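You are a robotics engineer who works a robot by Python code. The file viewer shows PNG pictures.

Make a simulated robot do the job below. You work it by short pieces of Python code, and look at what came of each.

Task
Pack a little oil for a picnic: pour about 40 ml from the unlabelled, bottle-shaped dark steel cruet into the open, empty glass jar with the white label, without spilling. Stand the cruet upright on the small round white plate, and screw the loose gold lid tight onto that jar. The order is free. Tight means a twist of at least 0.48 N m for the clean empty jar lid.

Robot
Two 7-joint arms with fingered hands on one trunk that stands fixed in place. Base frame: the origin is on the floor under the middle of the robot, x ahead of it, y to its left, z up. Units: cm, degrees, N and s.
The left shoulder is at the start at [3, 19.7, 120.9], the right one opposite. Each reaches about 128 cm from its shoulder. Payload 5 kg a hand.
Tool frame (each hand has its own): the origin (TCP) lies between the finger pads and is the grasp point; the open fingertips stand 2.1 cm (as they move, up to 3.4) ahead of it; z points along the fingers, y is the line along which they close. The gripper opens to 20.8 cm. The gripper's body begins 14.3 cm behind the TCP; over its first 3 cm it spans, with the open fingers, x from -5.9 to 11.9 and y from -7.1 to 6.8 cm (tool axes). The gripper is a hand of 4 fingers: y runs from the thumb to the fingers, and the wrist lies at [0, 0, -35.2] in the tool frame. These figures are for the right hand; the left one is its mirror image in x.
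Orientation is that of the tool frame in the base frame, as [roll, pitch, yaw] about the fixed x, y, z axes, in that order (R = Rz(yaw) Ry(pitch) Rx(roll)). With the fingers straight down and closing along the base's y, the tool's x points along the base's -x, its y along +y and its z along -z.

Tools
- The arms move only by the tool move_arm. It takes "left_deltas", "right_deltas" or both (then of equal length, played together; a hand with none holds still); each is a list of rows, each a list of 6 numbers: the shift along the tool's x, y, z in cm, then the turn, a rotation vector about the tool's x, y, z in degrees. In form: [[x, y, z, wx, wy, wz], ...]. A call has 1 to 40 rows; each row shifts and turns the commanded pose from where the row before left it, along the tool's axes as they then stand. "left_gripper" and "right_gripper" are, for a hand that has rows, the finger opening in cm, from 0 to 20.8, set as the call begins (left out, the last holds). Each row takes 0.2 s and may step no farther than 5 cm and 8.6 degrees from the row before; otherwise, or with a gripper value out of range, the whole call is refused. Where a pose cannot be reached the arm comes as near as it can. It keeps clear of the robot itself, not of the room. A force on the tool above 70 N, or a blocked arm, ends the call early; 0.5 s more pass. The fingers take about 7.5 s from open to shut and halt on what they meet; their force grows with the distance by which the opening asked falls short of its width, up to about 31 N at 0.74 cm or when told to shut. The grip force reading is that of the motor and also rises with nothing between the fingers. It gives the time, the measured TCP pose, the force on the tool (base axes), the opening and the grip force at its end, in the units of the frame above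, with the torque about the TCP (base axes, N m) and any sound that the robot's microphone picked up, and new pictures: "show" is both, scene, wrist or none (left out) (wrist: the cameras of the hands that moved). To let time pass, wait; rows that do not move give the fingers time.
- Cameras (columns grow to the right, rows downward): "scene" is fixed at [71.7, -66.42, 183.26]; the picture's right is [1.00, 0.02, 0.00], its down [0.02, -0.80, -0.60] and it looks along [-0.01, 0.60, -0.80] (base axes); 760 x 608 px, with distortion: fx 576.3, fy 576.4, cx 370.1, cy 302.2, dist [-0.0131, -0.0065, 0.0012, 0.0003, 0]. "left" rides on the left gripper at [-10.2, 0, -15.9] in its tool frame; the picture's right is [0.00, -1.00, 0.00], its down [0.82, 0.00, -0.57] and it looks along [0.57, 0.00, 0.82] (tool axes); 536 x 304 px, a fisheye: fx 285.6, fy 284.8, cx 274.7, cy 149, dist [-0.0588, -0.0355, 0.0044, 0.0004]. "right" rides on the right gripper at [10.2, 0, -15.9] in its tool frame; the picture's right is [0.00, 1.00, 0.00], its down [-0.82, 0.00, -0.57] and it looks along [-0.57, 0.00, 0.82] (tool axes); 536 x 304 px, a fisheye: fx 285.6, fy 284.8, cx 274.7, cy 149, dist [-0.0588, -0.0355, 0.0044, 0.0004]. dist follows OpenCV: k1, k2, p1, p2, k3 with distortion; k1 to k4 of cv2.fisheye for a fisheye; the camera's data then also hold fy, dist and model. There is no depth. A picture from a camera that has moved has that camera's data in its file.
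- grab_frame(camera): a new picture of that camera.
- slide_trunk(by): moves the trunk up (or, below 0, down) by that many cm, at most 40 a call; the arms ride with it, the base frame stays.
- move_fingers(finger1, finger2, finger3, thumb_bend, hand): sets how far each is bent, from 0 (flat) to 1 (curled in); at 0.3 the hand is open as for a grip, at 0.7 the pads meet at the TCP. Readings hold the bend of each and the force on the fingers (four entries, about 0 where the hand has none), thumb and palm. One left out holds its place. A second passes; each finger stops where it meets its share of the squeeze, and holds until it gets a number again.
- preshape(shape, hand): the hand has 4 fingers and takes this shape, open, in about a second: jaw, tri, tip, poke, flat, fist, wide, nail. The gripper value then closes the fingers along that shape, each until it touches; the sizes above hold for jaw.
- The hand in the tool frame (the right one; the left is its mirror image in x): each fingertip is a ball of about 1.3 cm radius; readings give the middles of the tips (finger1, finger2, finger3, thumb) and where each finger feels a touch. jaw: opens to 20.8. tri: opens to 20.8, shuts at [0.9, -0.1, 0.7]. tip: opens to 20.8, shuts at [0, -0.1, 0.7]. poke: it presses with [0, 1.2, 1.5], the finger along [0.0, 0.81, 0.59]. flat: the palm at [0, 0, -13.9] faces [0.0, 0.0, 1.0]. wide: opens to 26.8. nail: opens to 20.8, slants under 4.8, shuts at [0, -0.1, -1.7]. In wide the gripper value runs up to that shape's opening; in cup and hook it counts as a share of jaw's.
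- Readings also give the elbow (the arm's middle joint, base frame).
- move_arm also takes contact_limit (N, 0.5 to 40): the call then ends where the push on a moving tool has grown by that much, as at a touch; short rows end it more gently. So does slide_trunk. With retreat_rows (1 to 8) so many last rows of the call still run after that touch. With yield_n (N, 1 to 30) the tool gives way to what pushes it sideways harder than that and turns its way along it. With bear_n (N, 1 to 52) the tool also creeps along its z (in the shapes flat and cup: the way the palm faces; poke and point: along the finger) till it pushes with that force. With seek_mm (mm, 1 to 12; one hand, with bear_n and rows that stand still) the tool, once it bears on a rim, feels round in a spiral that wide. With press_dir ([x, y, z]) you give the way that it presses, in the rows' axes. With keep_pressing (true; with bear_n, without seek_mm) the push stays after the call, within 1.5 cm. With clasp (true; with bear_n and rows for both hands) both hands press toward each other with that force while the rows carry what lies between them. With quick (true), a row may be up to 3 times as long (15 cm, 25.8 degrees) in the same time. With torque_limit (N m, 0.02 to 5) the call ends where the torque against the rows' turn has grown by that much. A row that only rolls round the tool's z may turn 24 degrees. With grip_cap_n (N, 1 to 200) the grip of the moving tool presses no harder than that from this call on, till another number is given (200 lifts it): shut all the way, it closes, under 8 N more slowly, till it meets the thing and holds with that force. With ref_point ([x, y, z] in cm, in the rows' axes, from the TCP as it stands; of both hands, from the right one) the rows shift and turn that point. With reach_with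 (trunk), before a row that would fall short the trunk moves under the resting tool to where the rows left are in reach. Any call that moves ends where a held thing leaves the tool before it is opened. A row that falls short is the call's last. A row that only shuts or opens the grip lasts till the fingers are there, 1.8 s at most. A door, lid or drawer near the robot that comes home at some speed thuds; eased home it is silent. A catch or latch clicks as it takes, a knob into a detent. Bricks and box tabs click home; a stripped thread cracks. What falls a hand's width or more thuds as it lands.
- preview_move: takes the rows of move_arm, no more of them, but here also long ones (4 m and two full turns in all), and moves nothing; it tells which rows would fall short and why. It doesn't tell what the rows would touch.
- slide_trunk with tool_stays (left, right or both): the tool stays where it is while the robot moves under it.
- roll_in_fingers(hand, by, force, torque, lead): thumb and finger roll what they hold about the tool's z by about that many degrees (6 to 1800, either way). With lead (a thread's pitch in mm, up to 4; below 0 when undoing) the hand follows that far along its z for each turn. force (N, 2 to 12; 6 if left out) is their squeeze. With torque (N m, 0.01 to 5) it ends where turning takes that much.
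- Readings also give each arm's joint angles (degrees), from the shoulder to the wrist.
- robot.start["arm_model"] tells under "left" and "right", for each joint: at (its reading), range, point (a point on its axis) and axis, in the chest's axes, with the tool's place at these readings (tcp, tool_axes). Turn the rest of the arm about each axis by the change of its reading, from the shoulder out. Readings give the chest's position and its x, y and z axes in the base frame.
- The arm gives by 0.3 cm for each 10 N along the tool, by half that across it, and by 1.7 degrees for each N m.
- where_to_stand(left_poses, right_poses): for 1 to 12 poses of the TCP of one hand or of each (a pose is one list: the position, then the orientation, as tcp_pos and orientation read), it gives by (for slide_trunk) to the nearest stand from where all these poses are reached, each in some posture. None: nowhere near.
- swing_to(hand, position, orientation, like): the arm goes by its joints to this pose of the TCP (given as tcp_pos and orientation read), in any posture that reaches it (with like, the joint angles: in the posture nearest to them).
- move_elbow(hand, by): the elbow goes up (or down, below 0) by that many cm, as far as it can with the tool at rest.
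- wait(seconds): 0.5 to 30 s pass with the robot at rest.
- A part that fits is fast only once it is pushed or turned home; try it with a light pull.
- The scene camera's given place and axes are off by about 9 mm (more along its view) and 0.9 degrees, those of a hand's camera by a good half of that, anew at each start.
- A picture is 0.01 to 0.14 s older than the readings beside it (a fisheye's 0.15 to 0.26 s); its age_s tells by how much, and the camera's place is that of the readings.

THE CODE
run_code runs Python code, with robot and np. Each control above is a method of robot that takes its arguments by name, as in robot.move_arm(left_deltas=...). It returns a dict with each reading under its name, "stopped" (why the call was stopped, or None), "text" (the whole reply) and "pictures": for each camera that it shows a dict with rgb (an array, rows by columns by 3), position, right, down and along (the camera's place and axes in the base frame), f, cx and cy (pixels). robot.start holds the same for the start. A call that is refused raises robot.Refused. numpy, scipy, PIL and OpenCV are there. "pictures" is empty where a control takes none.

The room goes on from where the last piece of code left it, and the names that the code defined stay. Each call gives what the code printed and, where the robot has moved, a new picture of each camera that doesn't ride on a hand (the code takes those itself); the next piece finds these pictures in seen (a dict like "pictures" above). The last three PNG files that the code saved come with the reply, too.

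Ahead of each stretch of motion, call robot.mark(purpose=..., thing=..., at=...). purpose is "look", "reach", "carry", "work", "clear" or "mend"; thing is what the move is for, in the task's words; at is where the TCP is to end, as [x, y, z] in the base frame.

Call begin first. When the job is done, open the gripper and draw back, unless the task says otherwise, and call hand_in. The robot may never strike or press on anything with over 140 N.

Request:
begin()

```text
The code runs in /workdir/runs/start0.
clock: 0.0
left_tcp_pos: [53.34, 14.5, 134.0]
left_orientation: [179.9, -0.2, 180.0]
left_ft_force: [0.5, 0.2, 0.2]
left_ft_torque: [0.02, 0.02, 0.01]
left_finger_gap: 20.8
left_grasp_force: 0.0
left_shape: jaw
left_bend: [0.3, 0.3, 0.3, 0.3]
left_finger forces: [0.0, 0.1, 0.0, 0.1, 0.0, 0.1]
left_fingertips: [[-3.7, 11.73, 0.86], [-0.03, 11.72, 0.69], [3.69, 11.72, 0.73], [-0.01, -12.01, 0.55]]
left_joint angles: [-24.0, 7.0, -0.9, 92.6, -18.3, 88.5, 114.9]
left_elbow: [12.33, 32.0, 166.67]
right_tcp_pos: [38.17, -24.3, 131.03]
right_orientation: [180.0, -0.1, -180.0]
right_ft_force: [0.0, 1.3, 0.1]
right_ft_torque: [0.03, 0.02, 0.02]
right_finger_gap: 20.8
right_grasp_force: 0.0
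right_shape: jaw
right_bend: [0.3, 0.3, 0.3, 0.3]
right_finger forces: [0.0, 0.0, 0.0, 0.0, 0.1, 0.1]
right_fingertips: [[3.74, 11.59, 0.89], [-0.01, 11.54, 0.87], [-3.68, 11.59, 0.81], [-0.01, -11.87, 0.56]]
right_joint angles: [-15.4, -14.3, 2.1, 113.7, -18.6, 86.9, -70.5]
right_elbow: [-4.42, -37.89, 164.83]
trunk travel left (down, up): [-6.1, 42.9]
chest position: [0.25, 0.03, 120.74]
chest axes: [[1.0, 0.0, -0.0021], [0.0, 1.0, 0.0003], [0.0021, -0.0003, 1.0]]
at 0 s; pictures: scene
```

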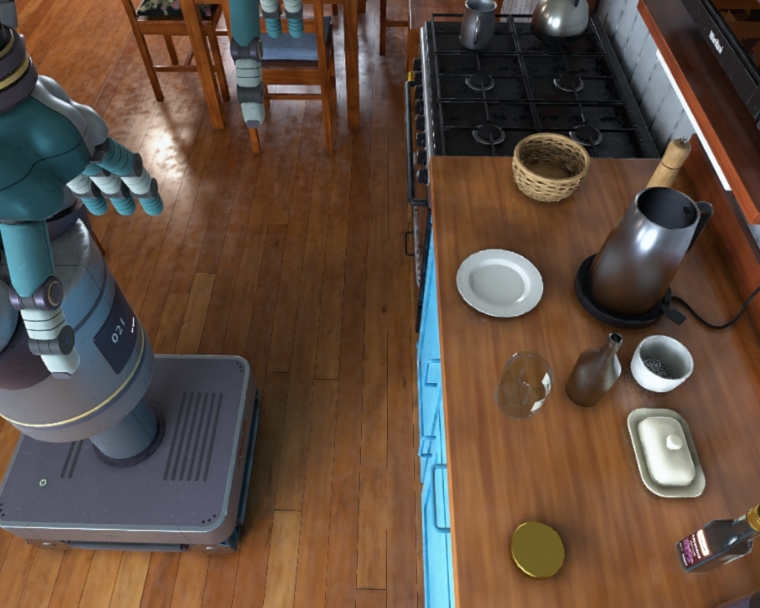

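```python
from PIL import Image
import cv2, json
print(robot.start.keys())
print(robot.start['arm_model'])
P={}
for c in ['scene','left','right']:
    r=robot.grab_frame(camera=c)
    print(r.keys())
    p=r['pictures'][c]
    P[c]=p
    print({k:v for k,v in p.items() if k!='rgb'})
s=P['scene']['rgb']
Image.fromarray(s[220:608,420:760]).resize((340*3,388*3),Image.LANCZOS).save('s.png')
Image.fromarray(P['left']['rgb']).resize((1072,608),Image.LANCZOS).save('l.png')
Image.fromarray(P['right']['rgb']).resize((1072,608),Image.LANCZOS).save('r.png')
```

```text
dict_keys(['stopped', 'text', 'clock', 'left_tcp_pos', 'left_orientation', 'left_ft_force', 'left_ft_torque', 'left_finger_gap', 'left_grasp_force', 'left_shape', 'left_bend', 'left_finger forces', 'left_fingertips', 'left_joint angles', 'left_elbow', 'right_tcp_pos', 'right_orientation', 'right_ft_force', 'right_ft_torque', 'right_finger_gap', 'right_grasp_force', 'right_shape', 'right_bend', 'right_finger forces', 'right_fingertips', 'right_joint angles', 'right_elbow', 'trunk travel left (down, up)', 'chest position', 'chest axes', 'pictures', 'arm_model'])
{'left': {'at': [-23.99, 7.0, -0.89, 92.63, -18.31, 88.53, 114.88], 'range': [[-129.0, 129.0], [-84.0, 118.0], [-147.0, 147.0], [2.0, 147.0], [-164.0, 164.0], [-115.0, 115.0], [-172.0, 172.0]], 'point': [[2.78, 13.61, -16.55], [2.74, 19.72, 0.17], [4.31, 23.94, 13.8], [11.91, 32.03, 45.69], [25.38, 27.27, 49.46], [52.61, 14.64, 48.78], [52.63, 14.64, 41.78]], 'axis': [[-0.002, 0.3432, 0.9393], [0.4073, 0.8581, -0.3126], [-0.1094, -0.294, -0.9495], [0.3932, 0.8645, -0.313], [-0.907, 0.4206, 0.0226], [0.4208, 0.9072, 0.0011], [-0.0033, 0.0003, 1.0]], 'slides': [False, False, False, False, False, False, False], 'tcp': [52.73, 14.63, 13.57], 'tool_axes': [[-1.0, 0.0001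, -0.0033], [0.0001, 1.0, -0.0003], [0.0033, -0.0003, -1.0]]}, 'right': {'at': [-15.43, -14.27, 2.11, 113.73, -18.61, 86.88, -70.5], 'range': [[-129.0, 129.0], [-84.0, 118.0], [-147.0, 147.0], [2.0, 147.0], [-164.0, 164.0], [-115.0, 115.0], [-172.0, 172.0]], 'point': [[2.78, -13.56, -16.54], [2.74, -19.65, 0.18], [-0.7, -25.3, 12.92], [-4.74, -37.66, 44.08], [9.22, -34.18, 47.43], [37.49, -24.17, 45.88], [37.51, -24.17, 38.88]], 'axis': [[0.002, 0.3426, -0.9395], [-0.2668, 0.9056, 0.3297], [-0.2394, -0.3937, 0.8875], [-0.301, 0.8992, 0.3176], [0.9414, 0.3334, -0.0516], [-0.3339, 0.9426, -0.0012], [0.0031, -0.0001, -1.0]], 'slides': [False, False, False, False, False, False, False], 'tcp': [37.6, -24.17, 10.67], 'tool_axes': [[-1.0, -0.0001, -0.0031], [-0.0001, 1.0, -0.0001], [0.0031, -0.0001, -1.0]]}}
dict_keys(['stopped', 'text', 'taken', 'pictures'])
{'position': array([ 71.7 , -66.42, 183.26]), 'right': array([0.9997, 0.0229, 0.    ]), 'down': array([ 0.0183, -0.7984, -0.6019]), 'along': array([-0.0138,  0.6017, -0.7986]), 'f': 576.3, 'cx': 370.1, 'cy': 302.2, 'fy': 576.4, 'dist': array([-0.0131, -0.0065,  0.0012,  0.0003,  0.    ]), 'model': 'radial', 'age_s': 0.05}
dict_keys(['stopped', 'text', 'taken', 'pictures'])
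{'position': array([ 63.45,  14.47, 149.84]), 'right': array([ 4.3e-03, -1.0e+00, -7.0e-04]), 'down': array([-0.8198, -0.0039,  0.5725]), 'along': array([-0.5725, -0.0018, -0.8198]), 'f': 285.6, 'cx': 274.7, 'cy': 149.0, 'fy': 284.8, 'dist': array([-0.0588, -0.0355,  0.0044,  0.0004]), 'model': 'fisheye', 'age_s': 0.243}
dict_keys(['stopped', 'text', 'taken', 'pictures'])
{'position': array([ 28.08, -24.19, 146.74]), 'right': array([3.9e-03, 1.0e+00, 4.0e-04]), 'down': array([ 0.8218, -0.0034,  0.5698]), 'along': array([ 0.5698, -0.0019, -0.8218]), 'f': 285.6, 'cx': 274.7, 'cy': 149.0, 'fy': 284.8, 'dist': array([-0.0588, -0.0355,  0.0044,  0.0004]), 'model': 'fisheye', 'age_s': 0.235}
at 0 s; pictures: s.png, l.png, r.png
```

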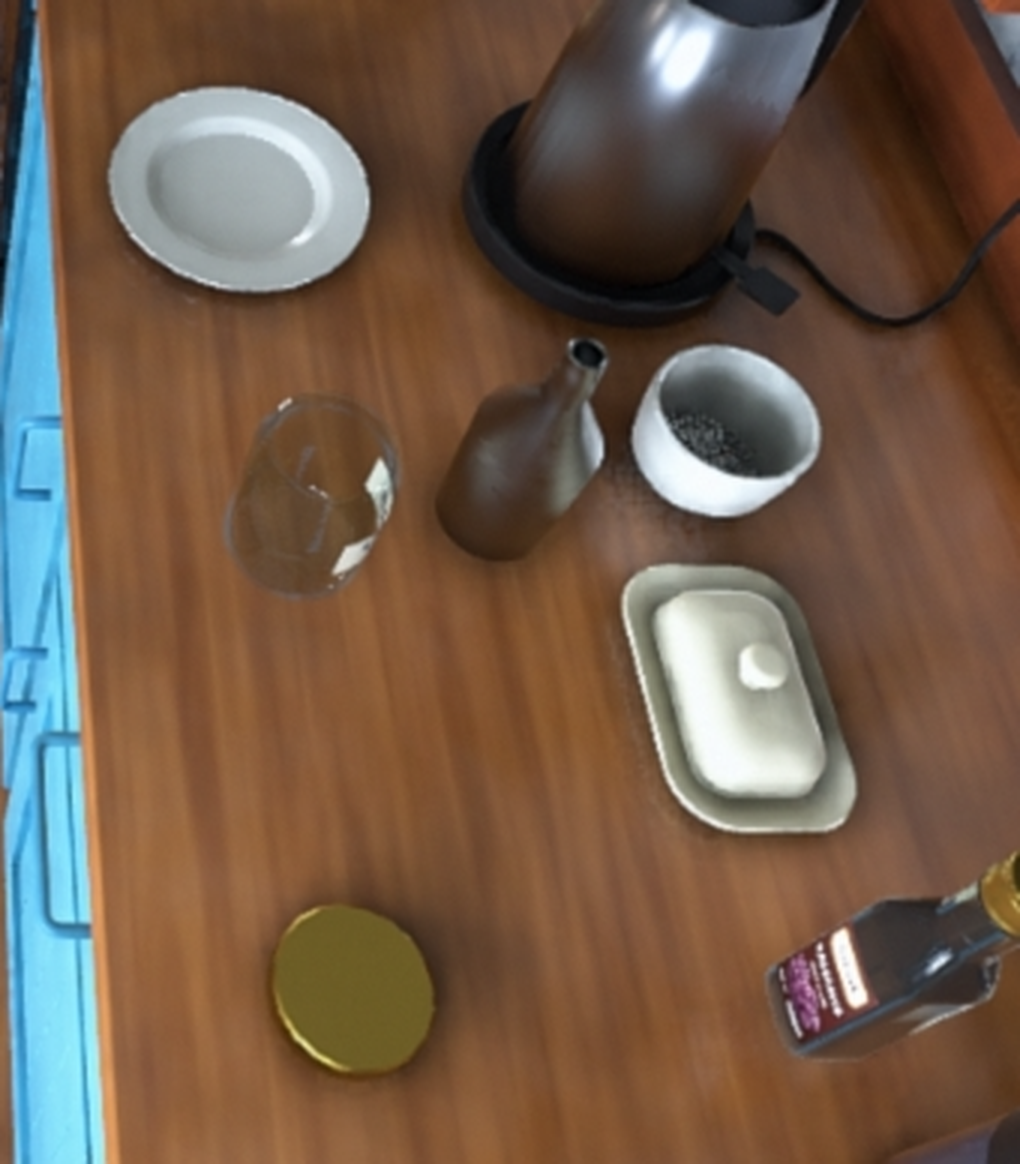

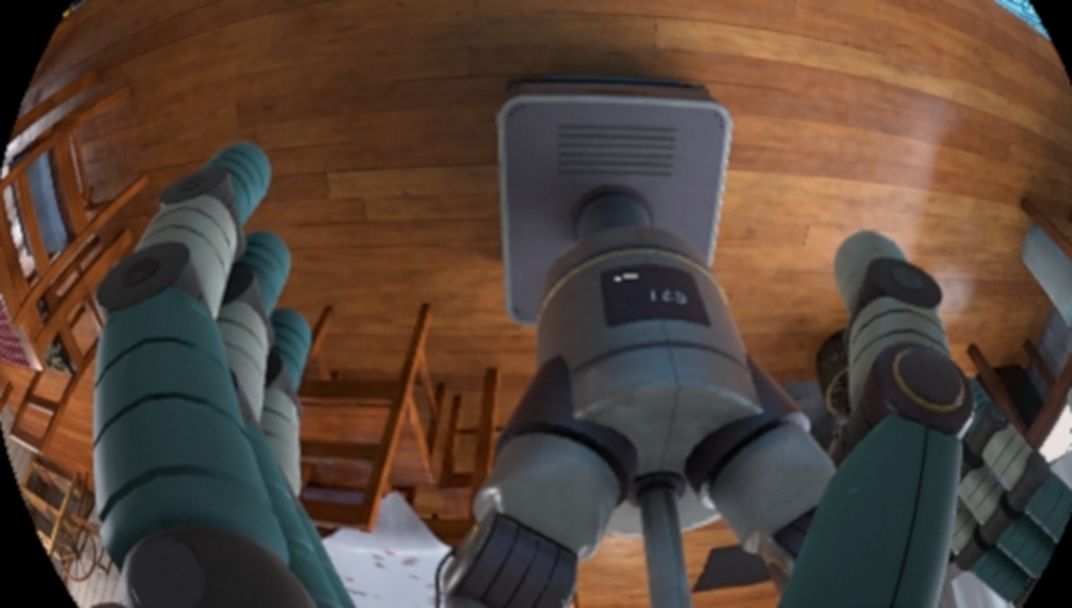

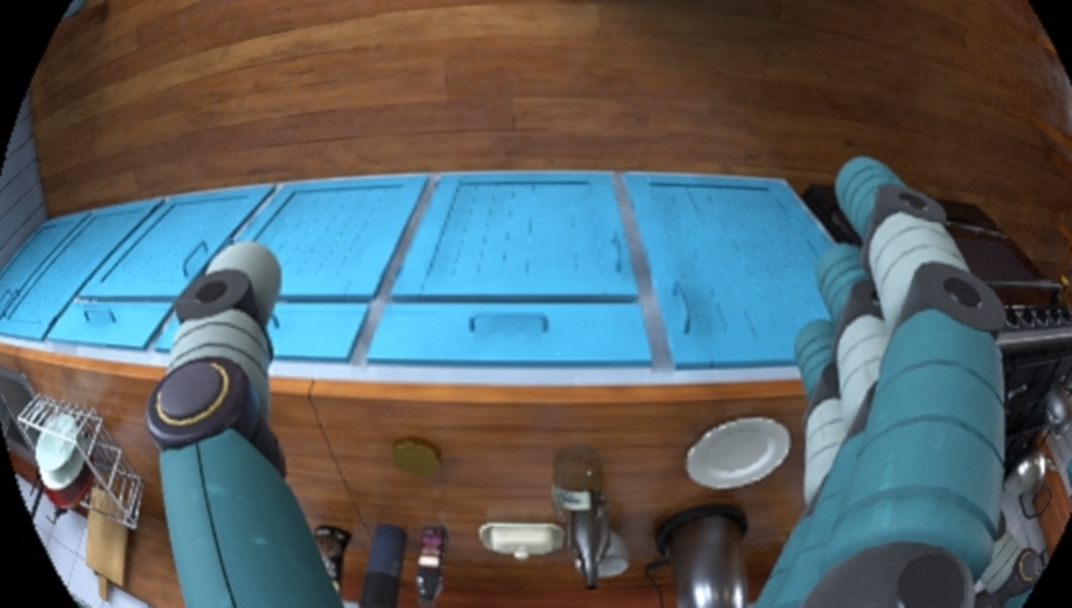

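```python
from scipy.spatial.transform import Rotation as Rot
from scipy.optimize import least_squares
def Kof(p): return np.array([[p['f'],0,p['cx']],[0,p['fy'],p['cy']],[0,0,1.]])
def Rof(p):
    M=np.array([p['right'],p['down'],p['along']]).T
    u,s,vt=np.linalg.svd(M); return u@vt
def ray(p,uv):
    uv=np.array(uv,float).reshape(-1,1,2)
    if p['model']=='fisheye': n=cv2.fisheye.undistortPoints(uv,Kof(p),np.array(p['dist'],float))
    else: n=cv2.undistortPoints(uv,Kof(p),np.array(p['dist'],float))
    n=n.reshape(-1,2); d=np.c_[n,np.ones(len(n))]@Rof(p).T
    d/=np.linalg.norm(d,axis=1)[:,None]
    return d if len(d)>1 else d[0]
def proj(p,X):
    X=np.array(X,float).reshape(-1,3); c=(X-p['position'])@Rof(p)
    if p['model']=='fisheye': uv,_=cv2.fisheye.projectPoints(c.reshape(-1,1,3),np.zeros(3),np.zeros(3),Kof(p),np.array(p['dist'],float))
    else: uv,_=cv2.projectPoints(c,np.zeros(3),np.zeros(3),Kof(p),np.array(p['dist'],float))
    uv=uv.reshape(-1,2); return uv if len(uv)>1 else uv[0]
def onz(p,uv,z):
    d=ray(p,uv); o=p['position']
    if d.ndim==1: return o+d*(z-o[2])/d[2]
    return o+d*((z-o[2])/d[:,2])[:,None]
def tri(*obs):
    A=np.zeros((3,3));b=np.zeros(3)
    for p,uv in obs:
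        d=ray(p,uv);M=np.eye(3)-np.outer(d,d);A+=M;b+=M@p['position']
    X=np.linalg.solve(A,b)
    return X,[float(np.linalg.norm(np.cross(X-p['position'],ray(p,uv)))) for p,uv in obs]
def crop(p,box,sc,name,grid=10,marks=None,rot=False,gain=1.0,lines=None):
    from PIL import ImageDraw
    rgb=p['rgb'] if isinstance(p,dict) else p
    x0,y0,x1,y1=box
    a=rgb[y0:y1,x0:x1].astype(float)
    a=np.clip(a*gain,0,255).astype(np.uint8)
    im=Image.fromarray(a).resize((int((x1-x0)*sc),int((y1-y0)*sc)),Image.BICUBIC)
    d=ImageDraw.Draw(im)
    if grid:
        for x in range((x0//grid+1)*grid,x1,grid):
            X=(x-x0+.5)*sc; d.line([(X,0),(X,8)],fill=(255,255,0)); d.text((X+2,8),str(x),fill=(255,255,0))
        for y in range((y0//grid+1)*grid,y1,grid):
            Y=(y-y0+.5)*sc; d.line([(0,Y),(8,Y)],fill=(255,255,0)); d.text((10,Y-5),str(y),fill=(255,255,0))
    if marks is not None:
        for m in np.array(marks).reshape(-1,2):
            X=(m[0]-x0+.5)*sc;Y=(m[1]-y0+.5)*sc
            d.ellipse([X-1.2,Y-1.2,X+1.2,Y+1.2],fill=(0,255,0))
    im.save(name); return im
def avg(c,n=6):
    ps=[robot.grab_frame(camera=c)['pictures'][c] for i in range(n)]
    p=dict(ps[-1]); p['rgb']=np.mean([q['rgb'].astype(float) for q in ps],0).round().astype(np.uint8); return p
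S0=avg('scene');R0=avg('right')
crop(S0,(480,320,640,430),7,'s.png',gain=1.3)
crop(R0,(180,195,410,304),5,'r.png',gain=1.5)
print('lid',tri((S0,(537.6,549)),(R0,(207.5,228))))
print('plate',tri((S0,(499.7,282.5)),(R0,(369,226))))
print('cruet top',tri((S0,(615.3,337.5)),(R0,(295,292.5))))
print('butter knob',tri((S0,(674,441.5)),(R0,(260,276))))
```

```text
lid (array([ 95.63441444, -44.37800409,  92.72986463]), [0.8385346733771318, 0.8385346733771329])
plate (array([95.76787382,  5.977719  , 92.89439152]), [1.0076196486986848, 1.0076196486986937])
cruet top (array([107.92103035, -17.57319158, 108.9209278 ]), [1.0510355146962396, 1.0510355146962533])
butter knob (array([118.74369024, -28.91658565,  96.55796883]), [1.0810657451838264, 1.0810657451838357])
at 0 s; pictures: s.png, r.png
```

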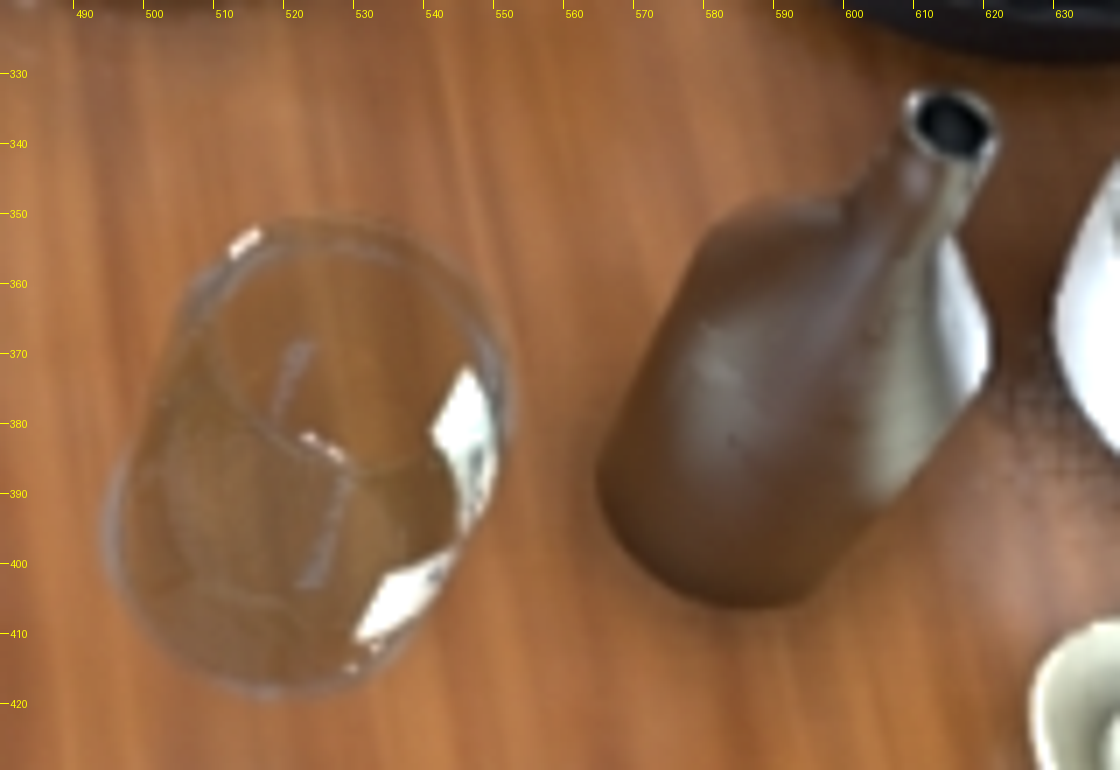

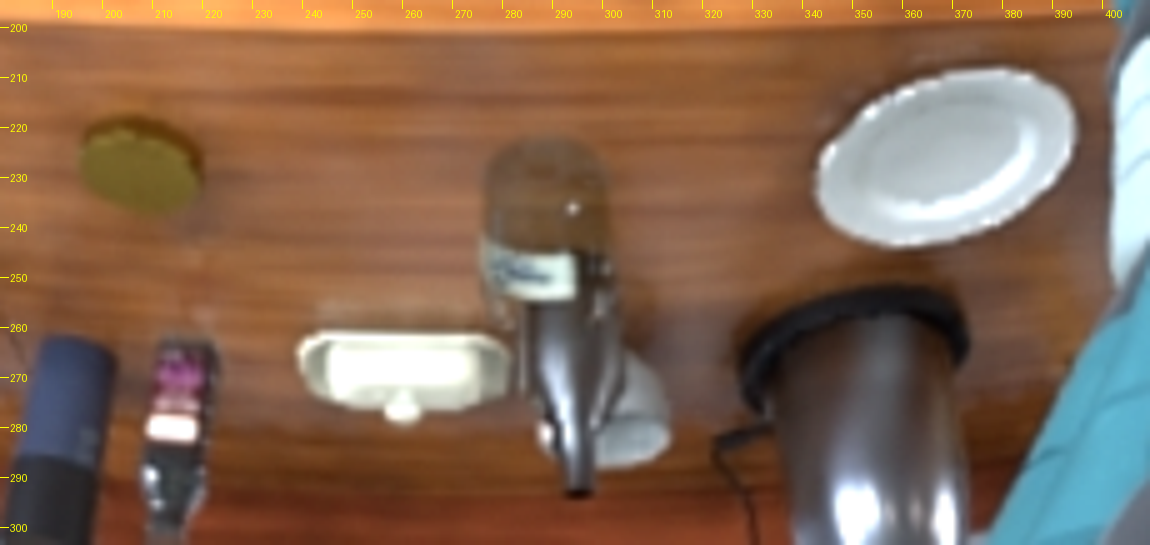

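```python
import time
for t in [2,2,2,2]:
    r=robot.wait(seconds=t)
    print(t,r['clock'],r['left_ft_force'],r['left_ft_torque'],r['right_ft_force'],r['right_ft_torque'])
print(r['text'])
```

```text
2 2.0 [0.5, -0.5, 0.1] [0.01, -0.04, -0.02] [0.0, -0.1, -0.1] [0.02, 0.01, 0.0]
2 4.0 [0.1, 0.2, 0.1] [0.0, 0.0, 0.0] [0.2, 0.5, 0.6] [-0.03, 0.02, 0.0]
2 6.0 [-0.5, -0.5, -1.2] [0.0, -0.03, 0.02] [0.2, 0.3, -0.5] [0.01, 0.01, -0.01]
2 8.0 [0.6, 0.3, 0.2] [0.01, -0.01, -0.02] [-0.1, 0.4, -0.7] [-0.02, -0.01, -0.01]
clock: 8.0
left_tcp_pos: [53.29, 14.49, 134.0]
left_orientation: [179.9, -0.2, 180.0]
left_ft_force: [0.6, 0.3, 0.2]
left_mean force: [0.13, 0.0, -0.11]
left_ft_torque: [0.01, -0.01, -0.02]
left_finger_gap: 20.8
left_grasp_force: 0.1
left_shape: jaw
left_bend: [0.3, 0.3, 0.3, 0.3]
left_finger forces: [0.0, 0.0, 0.0, 0.0, 0.1, 0.1]
left_fingertips: [[-3.7, 11.73, 0.86], [-0.03, 11.72, 0.69], [3.69, 11.72, 0.73], [-0.01, -12.01, 0.55]]
left_joint angles: [-24.0, 7.0, -0.9, 92.6, -18.3, 88.6, 114.9]
left_elbow: [12.33, 32.0, 166.67]
right_tcp_pos: [38.12, -24.3, 131.03]
right_orientation: [180.0, -0.1, -180.0]
right_ft_force: [-0.1, 0.4, -0.7]
right_mean force: [-0.12, -0.05, -0.12]
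right_ft_torque: [-0.02, -0.01, -0.01]
right_finger_gap: 20.8
right_grasp_force: 0.1
right_shape: jaw
right_bend: [0.3, 0.3, 0.3, 0.3]
right_finger forces: [0.1, 0.1, 0.0, 0.0, 0.1, 0.0]
right_fingertips: [[3.74, 11.59, 0.89], [-0.01, 11.54, 0.87], [-3.68, 11.59, 0.81], [-0.01, -11.87, 0.56]]
right_joint angles: [-15.4, -14.3, 2.1, 113.7, -18.6, 86.9, -70.5]
right_elbow: [-4.42, -37.89, 164.83]
trunk travel left (down, up): [-6.1, 42.9]
chest position: [0.23, 0.02, 120.74]
chest axes: [[1.0, 0.0, -0.0022], [0.0, 1.0, 0.0003], [0.0022, -0.0003, 1.0]]
at 8 s; pictures: scene
```

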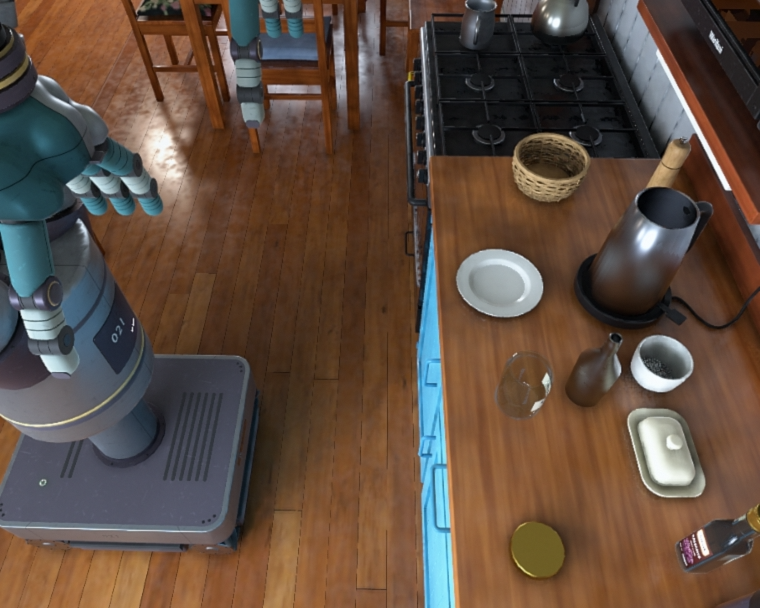

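```python
for t in [5,5,5,10,10]:
    r=robot.wait(seconds=t)
    print(t,r['clock'],r['left_mean force'],r['right_mean force'])
```

```text
5 13.0 [-0.01, 0.07, -0.1] [0.09, -0.03, 0.08]
5 18.0 [0.06, -0.14, -0.08] [-0.01, -0.14, -0.03]
5 23.0 [0.01, 0.02, -0.04] [0.15, -0.02, -0.03]
10 33.0 [0.04, -0.01, -0.05] [-0.02, 0.03, -0.03]
10 43.0 [-0.05, -0.02, -0.03] [0.02, 0.13, -0.02]
at 43 s; pictures: scene
```

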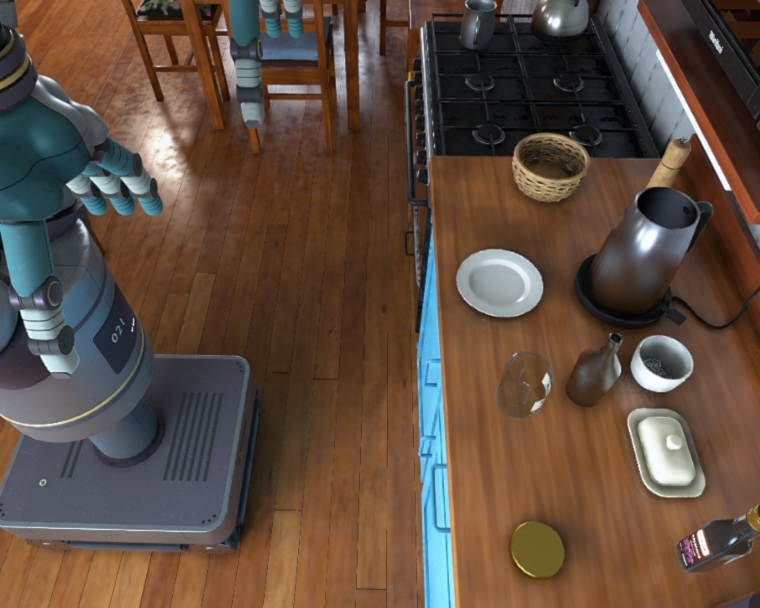

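```python
for z in [90,91,92]:
    print(z,'jar',onz(S0,(519,397),z+.5).round(1),'cruet',onz(S0,(584,389),z+.5).round(1),'lid',onz(S0,(538,549),z+1.3).round(1),'plate',onz(S0,(499.7,282.5),z+1.5).round(1),
      'kettle',onz(S0,(623,290),z+1).round(1),'ram',onz(S0,(655,369),z).round(1),'edge',onz(S0,(444,400),z).round(1),onz(S0,(456,600),z).round(1),onz(S0,(431,160),z).round(1))
def Rhp(h,p,roll=0):
    h,p=np.radians([h,p]); z=np.array([np.cos(p)*np.cos(h),np.cos(p)*np.sin(h),-np.sin(p)]); y=np.array([-np.sin(h),np.cos(h),0]); x=np.cross(y,z)
    return np.array([x,y,z]).T@Rot.from_euler('z',roll,degrees=True).as_matrix()
def eul(R): return list(Rot.from_matrix(R).as_euler('xyz',degrees=True))
def Re(e): return Rot.from_euler('xyz',e,degrees=True).as_matrix()
def Rax(a,deg): a=np.array(a,float); return Rot.from_rotvec(a/np.linalg.norm(a)*np.radians(deg)).as_matrix()
def pose(p,R): return [float(v) for v in list(p)+eul(R)]
for nm,ps in [('lid',[pose([95.5,-44.4,93],Rhp(90,90))]),('jar',[pose([96,-17,101],Rhp(90,90))]),('jar94',[pose([94,-17,101],Rhp(90,90))]),('jar92',[pose([92,-17,101],Rhp(90,90))]),('lid85',[pose([95.5,-44.4,93],Rhp(-15,85,-100))]),('lid80',[pose([95.5,-44.4,93],Rhp(-15,80,-100))])]:
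    print(nm,robot.where_to_stand(right_poses=ps)['text'])
print(robot.where_to_stand(left_poses=[pose([108,-17,97],Rhp(0,45))])['text'])
```

```text
90 jar [ 97.3 -17.2  90.5] cruet [109.3 -15.3  90.5] lid [ 96.6 -43.3  91.3] plate [96.5  8.4 91.5] kettle [121.7   7.4  91. ] ram [123.7 -10.5  90. ] edge [ 83.9 -17.8  90. ] [ 83.9 -50.3  90. ] [84.3 48.6 90. ]
91 jar [ 97.  -17.7  91.5] cruet [108.9 -15.9  91.5] lid [ 96.3 -43.5  92.3] plate [96.3  7.6 92.5] kettle [121.1   6.6  92. ] ram [123.1 -11.1  91. ] edge [ 83.7 -18.4  91. ] [ 83.8 -50.5  91. ] [84.1 47.4 91. ]
92 jar [ 96.7 -18.3  92.5] cruet [108.5 -16.4  92.5] lid [ 96.  -43.8  93.3] plate [96.   6.8 93.5] kettle [120.6   5.8  93. ] ram [122.6 -11.7  92. ] edge [ 83.6 -18.9  92. ] [ 83.6 -50.7  92. ] [84.  46.1 92. ]
lid by: None
jar by: None
jar94 by: None
jar92 by: None
lid85 by: None
lid80 by: None
by: None
at 43 s; pictures: scene
```

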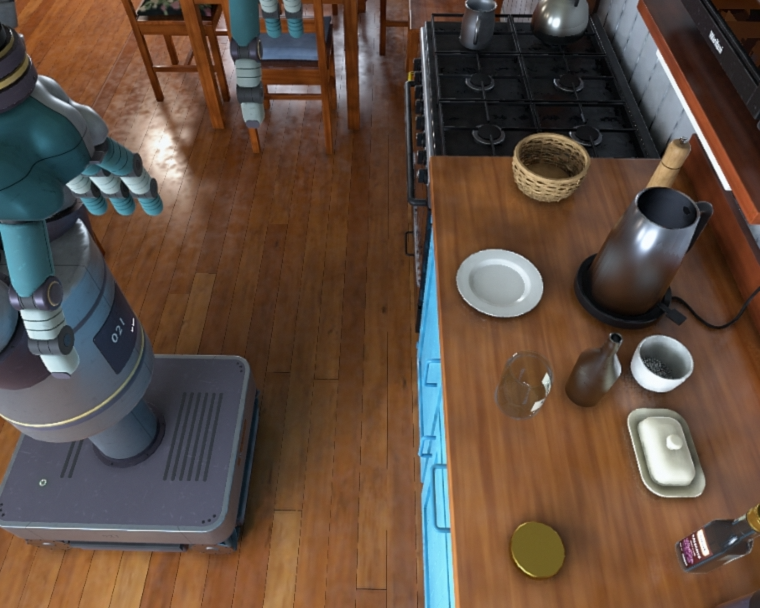

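```python
AM=robot.start['arm_model']
for h in ['left','right']:
    pt=np.array(AM[h]['point']); print(h,np.linalg.norm(pt[3]-pt[1]),np.linalg.norm(pt[5]-pt[3]))
def wts(h,ps):
    r=robot.where_to_stand(**{h+'_poses':ps}); return r.get('by')
for p in [90,80,70,60,45,30]:
    out=[]
    for x in [84,86,88,90,92,94,97,100,104,108,112,116]:
        out.append((x,wts('right',[pose([x,-17.5,101],Rhp(0,p,0))])))
    print(p,out)
for p in [80,75,70,65,60]:
    print('lid',p,[wts('right',[pose([96,-44,93],Rhp(-15,p,ro))]) for ro in [0,-90,180]])
for p in [45,40,35,30]:
    print('cruet L',p,[wts('left',[pose([108.5,-16.5,97],Rhp(hd,p,0))]) for hd in [0,-10,-20,-40,-60]], 'R',[wts('right',[pose([108.5,-16.5,97],Rhp(hd,p,180))]) for hd in [0,20,40,60]])
```

```text
left 48.03847832727427 44.36721988134934
right 48.036657877083826 44.36882914840102
90 [(84, 10.0), (86, 10.0), (88, 10.0), (90, 10.0), (92, None), (94, None), (97, None), (100, None), (104, None), (108, None), (112, None), (116, None)]
80 [(84, 10.0), (86, 10.0), (88, 10.0), (90, 10.0), (92, 10.0), (94, 10.0), (97, None), (100, None), (104, None), (108, None), (112, None), (116, None)]
70 [(84, 0.0), (86, 0.0), (88, 0.0), (90, 10.0), (92, 10.0), (94, 10.0), (97, 10.0), (100, 10.0), (104, None), (108, None), (112, None), (116, None)]
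60 [(84, 0.0), (86, 0.0), (88, 0.0), (90, 0.0), (92, 0.0), (94, 0.0), (97, 0.0), (100, 0.0), (104, 0.0), (108, 10.0), (112, None), (116, None)]
45 [(84, 0.0), (86, 0.0), (88, 0.0), (90, 0.0), (92, 0.0), (94, 0.0), (97, 0.0), (100, 0.0), (104, 0.0), (108, 0.0), (112, 0.0), (116, None)]
30 [(84, 0.0), (86, 0.0), (88, 0.0), (90, 0.0), (92, 0.0), (94, 0.0), (97, 0.0), (100, 0.0), (104, 0.0), (108, 0.0), (112, 0.0), (116, 0.0)]
lid 80 [None, None, None]
lid 75 [0.0, 0.0, 0.0]
lid 70 [0.0, 0.0, 0.0]
lid 65 [0.0, 0.0, 0.0]
lid 60 [0.0, 0.0, 0.0]
cruet L 45 [None, 0.0, 0.0, None, None] R [0.0, 0.0, 0.0, None]
cruet L 40 [0.0, 0.0, 0.0, 0.0, None] R [0.0, 0.0, 0.0, None]
cruet L 35 [0.0, 0.0, 0.0, 0.0, None] R [0.0, 0.0, 0.0, None]
cruet L 30 [0.0, 0.0, 0.0, 0.0, None] R [0.0, 0.0, 0.0, None]
at 43 s; pictures: scene
```

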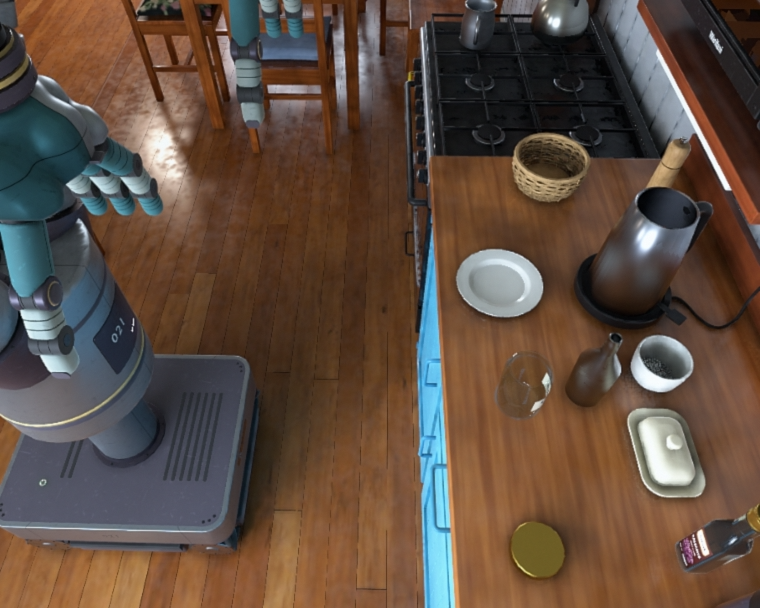

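```python
last=r
CMD={h:(np.array(last[h+'_tcp_pos'],float),Re(last[h+'_orientation'])) for h in ['left','right']}
def rows_from(p0,R0,poses):
    rows=[]
    for p,R in poses:
        rows.append([float(v) for v in list(R0.T@(np.array(p)-p0))+list(np.degrees(Rot.from_matrix(R0.T@R).as_rotvec()))]); p0,R0=np.array(p,float),R
    return rows
for x in [90,91,92,93,94,95,96]:
    q=robot.preview_move(right_deltas=rows_from(*CMD['right'],[([x,-17.5,85.7],Rhp(0,90))]))
    print(x,q['text'])
print(q.keys())
```

```text
90 every row is in reach
right fingertips at the last pose, as now bent (base frame): [[86.3, -5.8, 85.0], [90.0, -5.8, 85.0], [93.7, -5.8, 85.0], [90.0, -29.3, 85.3]]
91 every row is in reach
right fingertips at the last pose, as now bent (base frame): [[87.3, -5.8, 85.0], [91.0, -5.8, 85.0], [94.7, -5.8, 85.0], [91.0, -29.3, 85.3]]
92 every row is in reach
right fingertips at the last pose, as now bent (base frame): [[88.3, -5.8, 85.0], [92.0, -5.8, 85.0], [95.7, -5.8, 85.0], [92.0, -29.3, 85.3]]
93 every row is in reach
right fingertips at the last pose, as now bent (base frame): [[89.3, -5.8, 85.0], [93.0, -5.8, 85.1], [96.7, -5.8, 85.1], [93.0, -29.3, 85.3]]
94 every row is in reach
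right fingertips at the last pose, as now bent (base frame): [[90.3, -5.8, 85.0], [94.0, -5.8, 85.1], [97.7, -5.8, 85.1], [94.0, -29.3, 85.3]]
95 every row is in reach
right fingertips at the last pose, as now bent (base frame): [[91.3, -5.8, 85.0], [95.0, -5.8, 85.1], [98.7, -5.8, 85.1], [95.0, -29.3, 85.3]]
96 right hand would fall short: row 1 (row 1: the arm is stretched; short by 0.7 cm and 0.0 degrees; no clear posture reaches the last pose from here; it does with the tool turned by [0.0, -15.0, 0.0] degrees about the base axes; with reach_with the robot looks for a place from which the rows are in reach)
right fingertips at the last pose, as now bent (base frame): [[92.3, -5.8, 85.0], [96.0, -5.8, 85.1], [99.7, -5.8, 85.1], [96.0, -29.3, 85.3]]
dict_keys(['stopped', 'text', 'right hand would fall short', 'right fingertips at the last pose, as now bent (base frame)', 'pictures'])
at 43 s; pictures: scene
```

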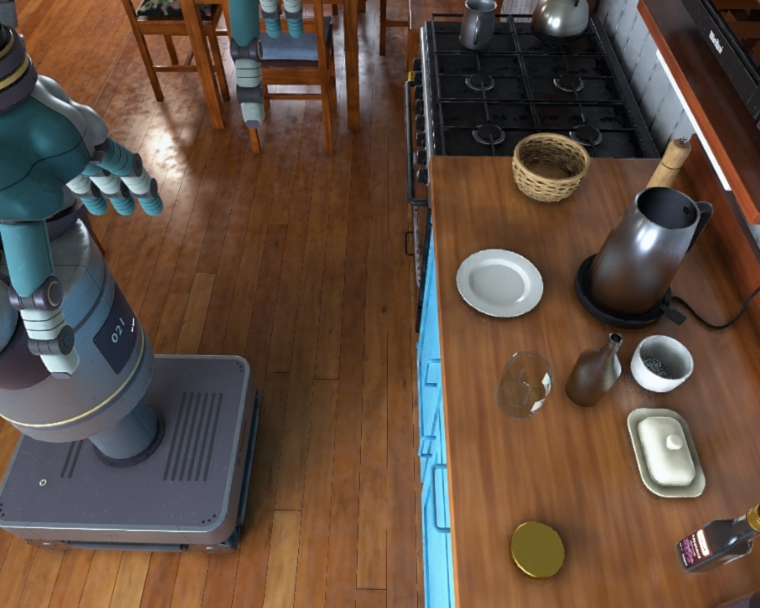

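```python
from scipy.spatial.transform import Slerp
LOG=[]
def cur(h): return np.array(last[h+'_tcp_pos'],float),Re(last[h+'_orientation'])
def upd(r):
    global last; last=r; LOG.append({k:v for k,v in r.items() if k!='pictures'}); return r
def brief(r,hs=('left','right')):
    print('t',r['clock'],'stopped',r['stopped'],{k:v for k,v in r.items() if not k.startswith(('left_','right_','chest','text','pictures','clock','stopped'))})
    for h in hs:
        print(' ',h,{k[len(h)+1:]:v for k,v in r.items() if k.startswith(h+'_')})
def ease(n):
    v=np.minimum(1,np.minimum(np.arange(n)+.6,n-np.arange(n)-.4)/max(1,min(3.,n/3))); return np.cumsum(v)/v.sum()
def dense(way,smooth=True):
    ps=[];Rs=[]
    for (p0,R0),(p1,R1) in zip(way[:-1],way[1:]):
        p0=np.array(p0,float);p1=np.array(p1,float)
        rv=Rot.from_matrix(R0.T@R1).as_rotvec()
        m=max(2,int(max(np.linalg.norm(p1-p0)/.1,np.degrees(np.linalg.norm(rv))/.2)))
        for s in np.arange(m)/m: ps.append(p0+(p1-p0)*s);Rs.append(R0@Rot.from_rotvec(rv*s).as_matrix())
    ps.append(np.array(way[-1][0],float));Rs.append(way[-1][1]); ps=np.array(ps)
    if smooth and len(way)>2:
        q=ps.copy()
        for i in range(len(ps)):
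            w=min(25,i,len(ps)-1-i); q[i]=ps[i-w:i+w+1].mean(0)
        ps=q
    return ps,Rot.from_matrix(np.array(Rs))
def plan(way,v=3.5,w=6.5,n=None,smooth=True):
    ps,Rs=dense(way,smooth)
    c=np.r_[0,np.cumsum(np.maximum(np.linalg.norm(np.diff(ps,axis=0),axis=1)/v,np.degrees((Rs[:-1].inv()*Rs[1:]).magnitude())/w)+1e-9)]
    if n is None:
        n=1
        while np.max(np.diff(np.r_[0,ease(n)]))*c[-1]>1: n+=1
    s=np.minimum(ease(n)*c[-1],c[-1]); sl=Slerp(c,Rs)
    return [(np.array([np.interp(t,c,ps[:,k]) for k in range(3)]),sl(t).as_matrix()) for t in s]
def mk(left=None,right=None,v=3.5,w=6.5,n=None,smooth=True):
    W={h:[cur(h)]+list(x) for h,x in [('left',left),('right',right)] if x is not None}
    if n is None: n=max(len(plan(x,v,w,None,smooth)) for x in W.values())
    return {h+'_deltas':rows_from(*x[0],plan(x,v,w,n,smooth)) for h,x in W.items()}
def go(left=None,right=None,v=3.5,w=6.5,n=None,smooth=True,**kw):
    a=mk(left,right,v,w,n,smooth)
    r=upd(robot.move_arm(**a,**kw)); brief(r,[k[:-7] for k in a]); return r
def pv(left=None,right=None,**k):
    a=mk(left,right,**k); t=robot.preview_move(**a)['text']; print(len(list(a.values())[0]),t); return t.startswith('every')
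RgL=Rhp(-10,42); preL=np.array([108.7,-16,97.5])-18*RgL[:,2]
RwR=Rhp(65,55); wR=np.array([92,-34.5,99.])
if pv(left=[(preL,RgL)],right=[([80,-35,108],Rhp(52,62)),(wR,RwR)]):
    robot.mark(purpose='reach',thing='dark steel cruet',at=[float(v) for v in preL])
    go(left=[(preL,RgL)],right=[([80,-35,108],Rhp(52,62)),(wR,RwR)],left_gripper=11,right_gripper=11)
    S1=avg('scene');L1=avg('left');R1=avg('right')
    crop(L1,(0,0,536,304),2.5,'l.png',grid=20);crop(R1,(0,0,536,304),2.5,'r.png',grid=20)
```

```text
22 every row is in reach
left fingertips at the last pose, as now bent (base frame): [[100.5, -2.6, 112.0], [98.1, -2.2, 109.2], [95.7, -1.7, 106.5], [93.8, -25.5, 109.4]]
right fingertips at the last pose, as now bent (base frame): [[80.4, -31.8, 96.4], [81.7, -29.0, 98.5], [82.9, -26.3, 100.6], [102.9, -39.1, 98.8]]
t 48.9 stopped None {"left joints allow a turn about the tool's z of": [340.0, -120.0], "right joints allow a turn about the tool's z of": [360.0, 0.0], 'trunk travel left (down, up)': [-6.1, 42.9]}
  left {'tcp_pos': [95.44, -13.69, 109.79], 'orientation': [179.8, 48.1, 170.0], 'ft_force': [0.3, -0.3, 0.4], 'ft_torque': [0.01, 0.04, -0.06], 'finger_gap': 10.93, 'grasp_force': 0.0, 'shape': 'jaw', 'bend': [0.49, 0.49, 0.49, 0.49], 'finger forces': [0.0, 0.1, 0.0, 0.1, 0.0, 0.0], 'fingertips': [[-3.74, 6.69, 0.91], [0.0, 6.69, 0.94], [3.74, 6.71, 0.9], [0.01, -7.0, 0.57]], 'joint angles': [-40.2, 49.3, -23.0, 86.2, -56.5, 13.2, 154.1], 'elbow': [33.67, 7.05, 155.4]}
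  right {'tcp_pos': [91.8, -34.54, 99.2], 'orientation': [-179.9, 35.0, -115.0], 'ft_force': [-0.3, 0.1, -0.3], 'ft_torque': [0.0, -0.05, -0.01], 'finger_gap': 10.9, 'grasp_force': 0.1, 'shape': 'jaw', 'bend': [0.49, 0.49, 0.49, 0.49], 'finger forces': [0.0, 0.0, 0.0, 0.0, 0.0, 0.1], 'fingertips': [[3.71, 6.65, 0.88], [0.04, 6.84, 0.79], [-3.69, 6.78, 0.82], [0.02, -6.97, 0.55]], 'joint angles': [30.5, 54.7, 26.3, 52.2, -6.1, 65.3, -172.3], 'elbow': [39.52, -46.35, 137.15]}
at 49 s; pictures: scene, l.png, r.png
```

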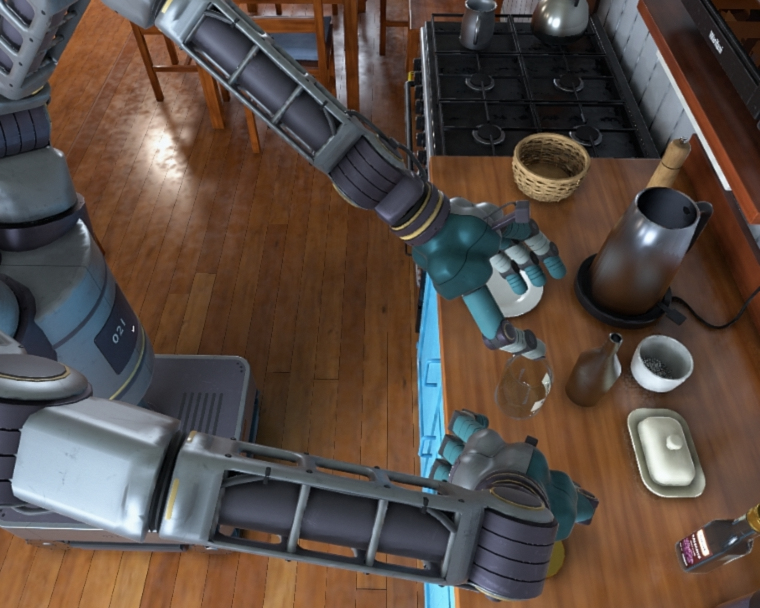

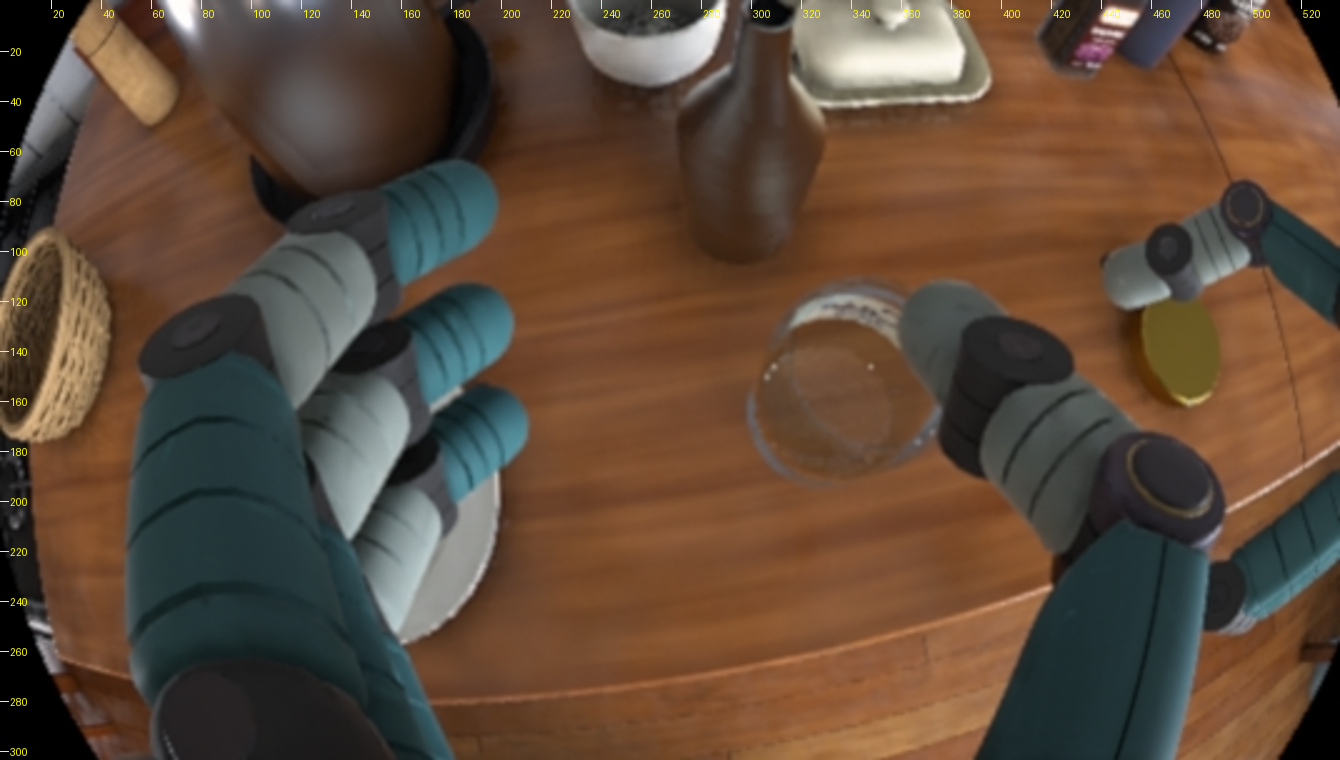

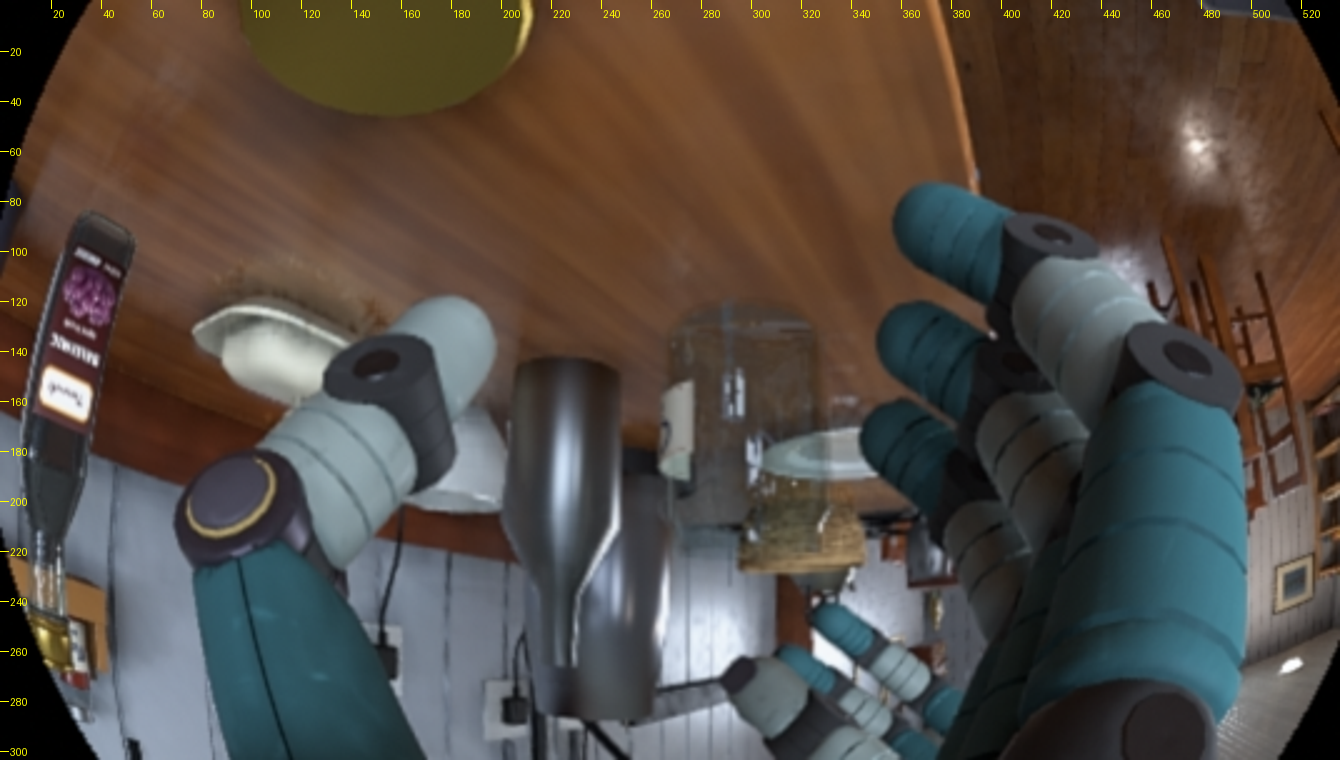

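```python
st1=LOG[-1]
def tips(st,h):
    p=np.array(st[h+'_tcp_pos']);R=Re(st[h+'_orientation']); return p+np.array(st[h+'_fingertips'])@R.T
def sph(p,c,r=1.3,n=24):
    d=c-p['position'];L=np.linalg.norm(d);d/=L;a=np.cross(d,[0.1,0.2,1]);a/=np.linalg.norm(a);b=np.cross(d,a)
    t=np.linspace(0,2*np.pi,n,endpoint=False); rr=r*L/np.sqrt(L*L-r*r)
    return proj(p,c+rr*(np.outer(np.cos(t),a)+np.outer(np.sin(t),b)))
T=np.r_[tips(st1,'left'),tips(st1,'right')]
crop(L1,(150,0,500,210),4.5,'l.png',marks=np.concatenate([sph(L1,c) for c in T]),gain=1.3)
crop(R1,(140,60,410,304),5,'r.png',marks=np.concatenate([sph(R1,c) for c in T]),gain=1.3)
crop(S1,(420,230,640,490),5,'s.png',marks=np.concatenate([sph(S1,c,n=12) for c in T]),gain=1.2)
```

```text
at 49 s; pictures: l.png, r.png, s.png
```

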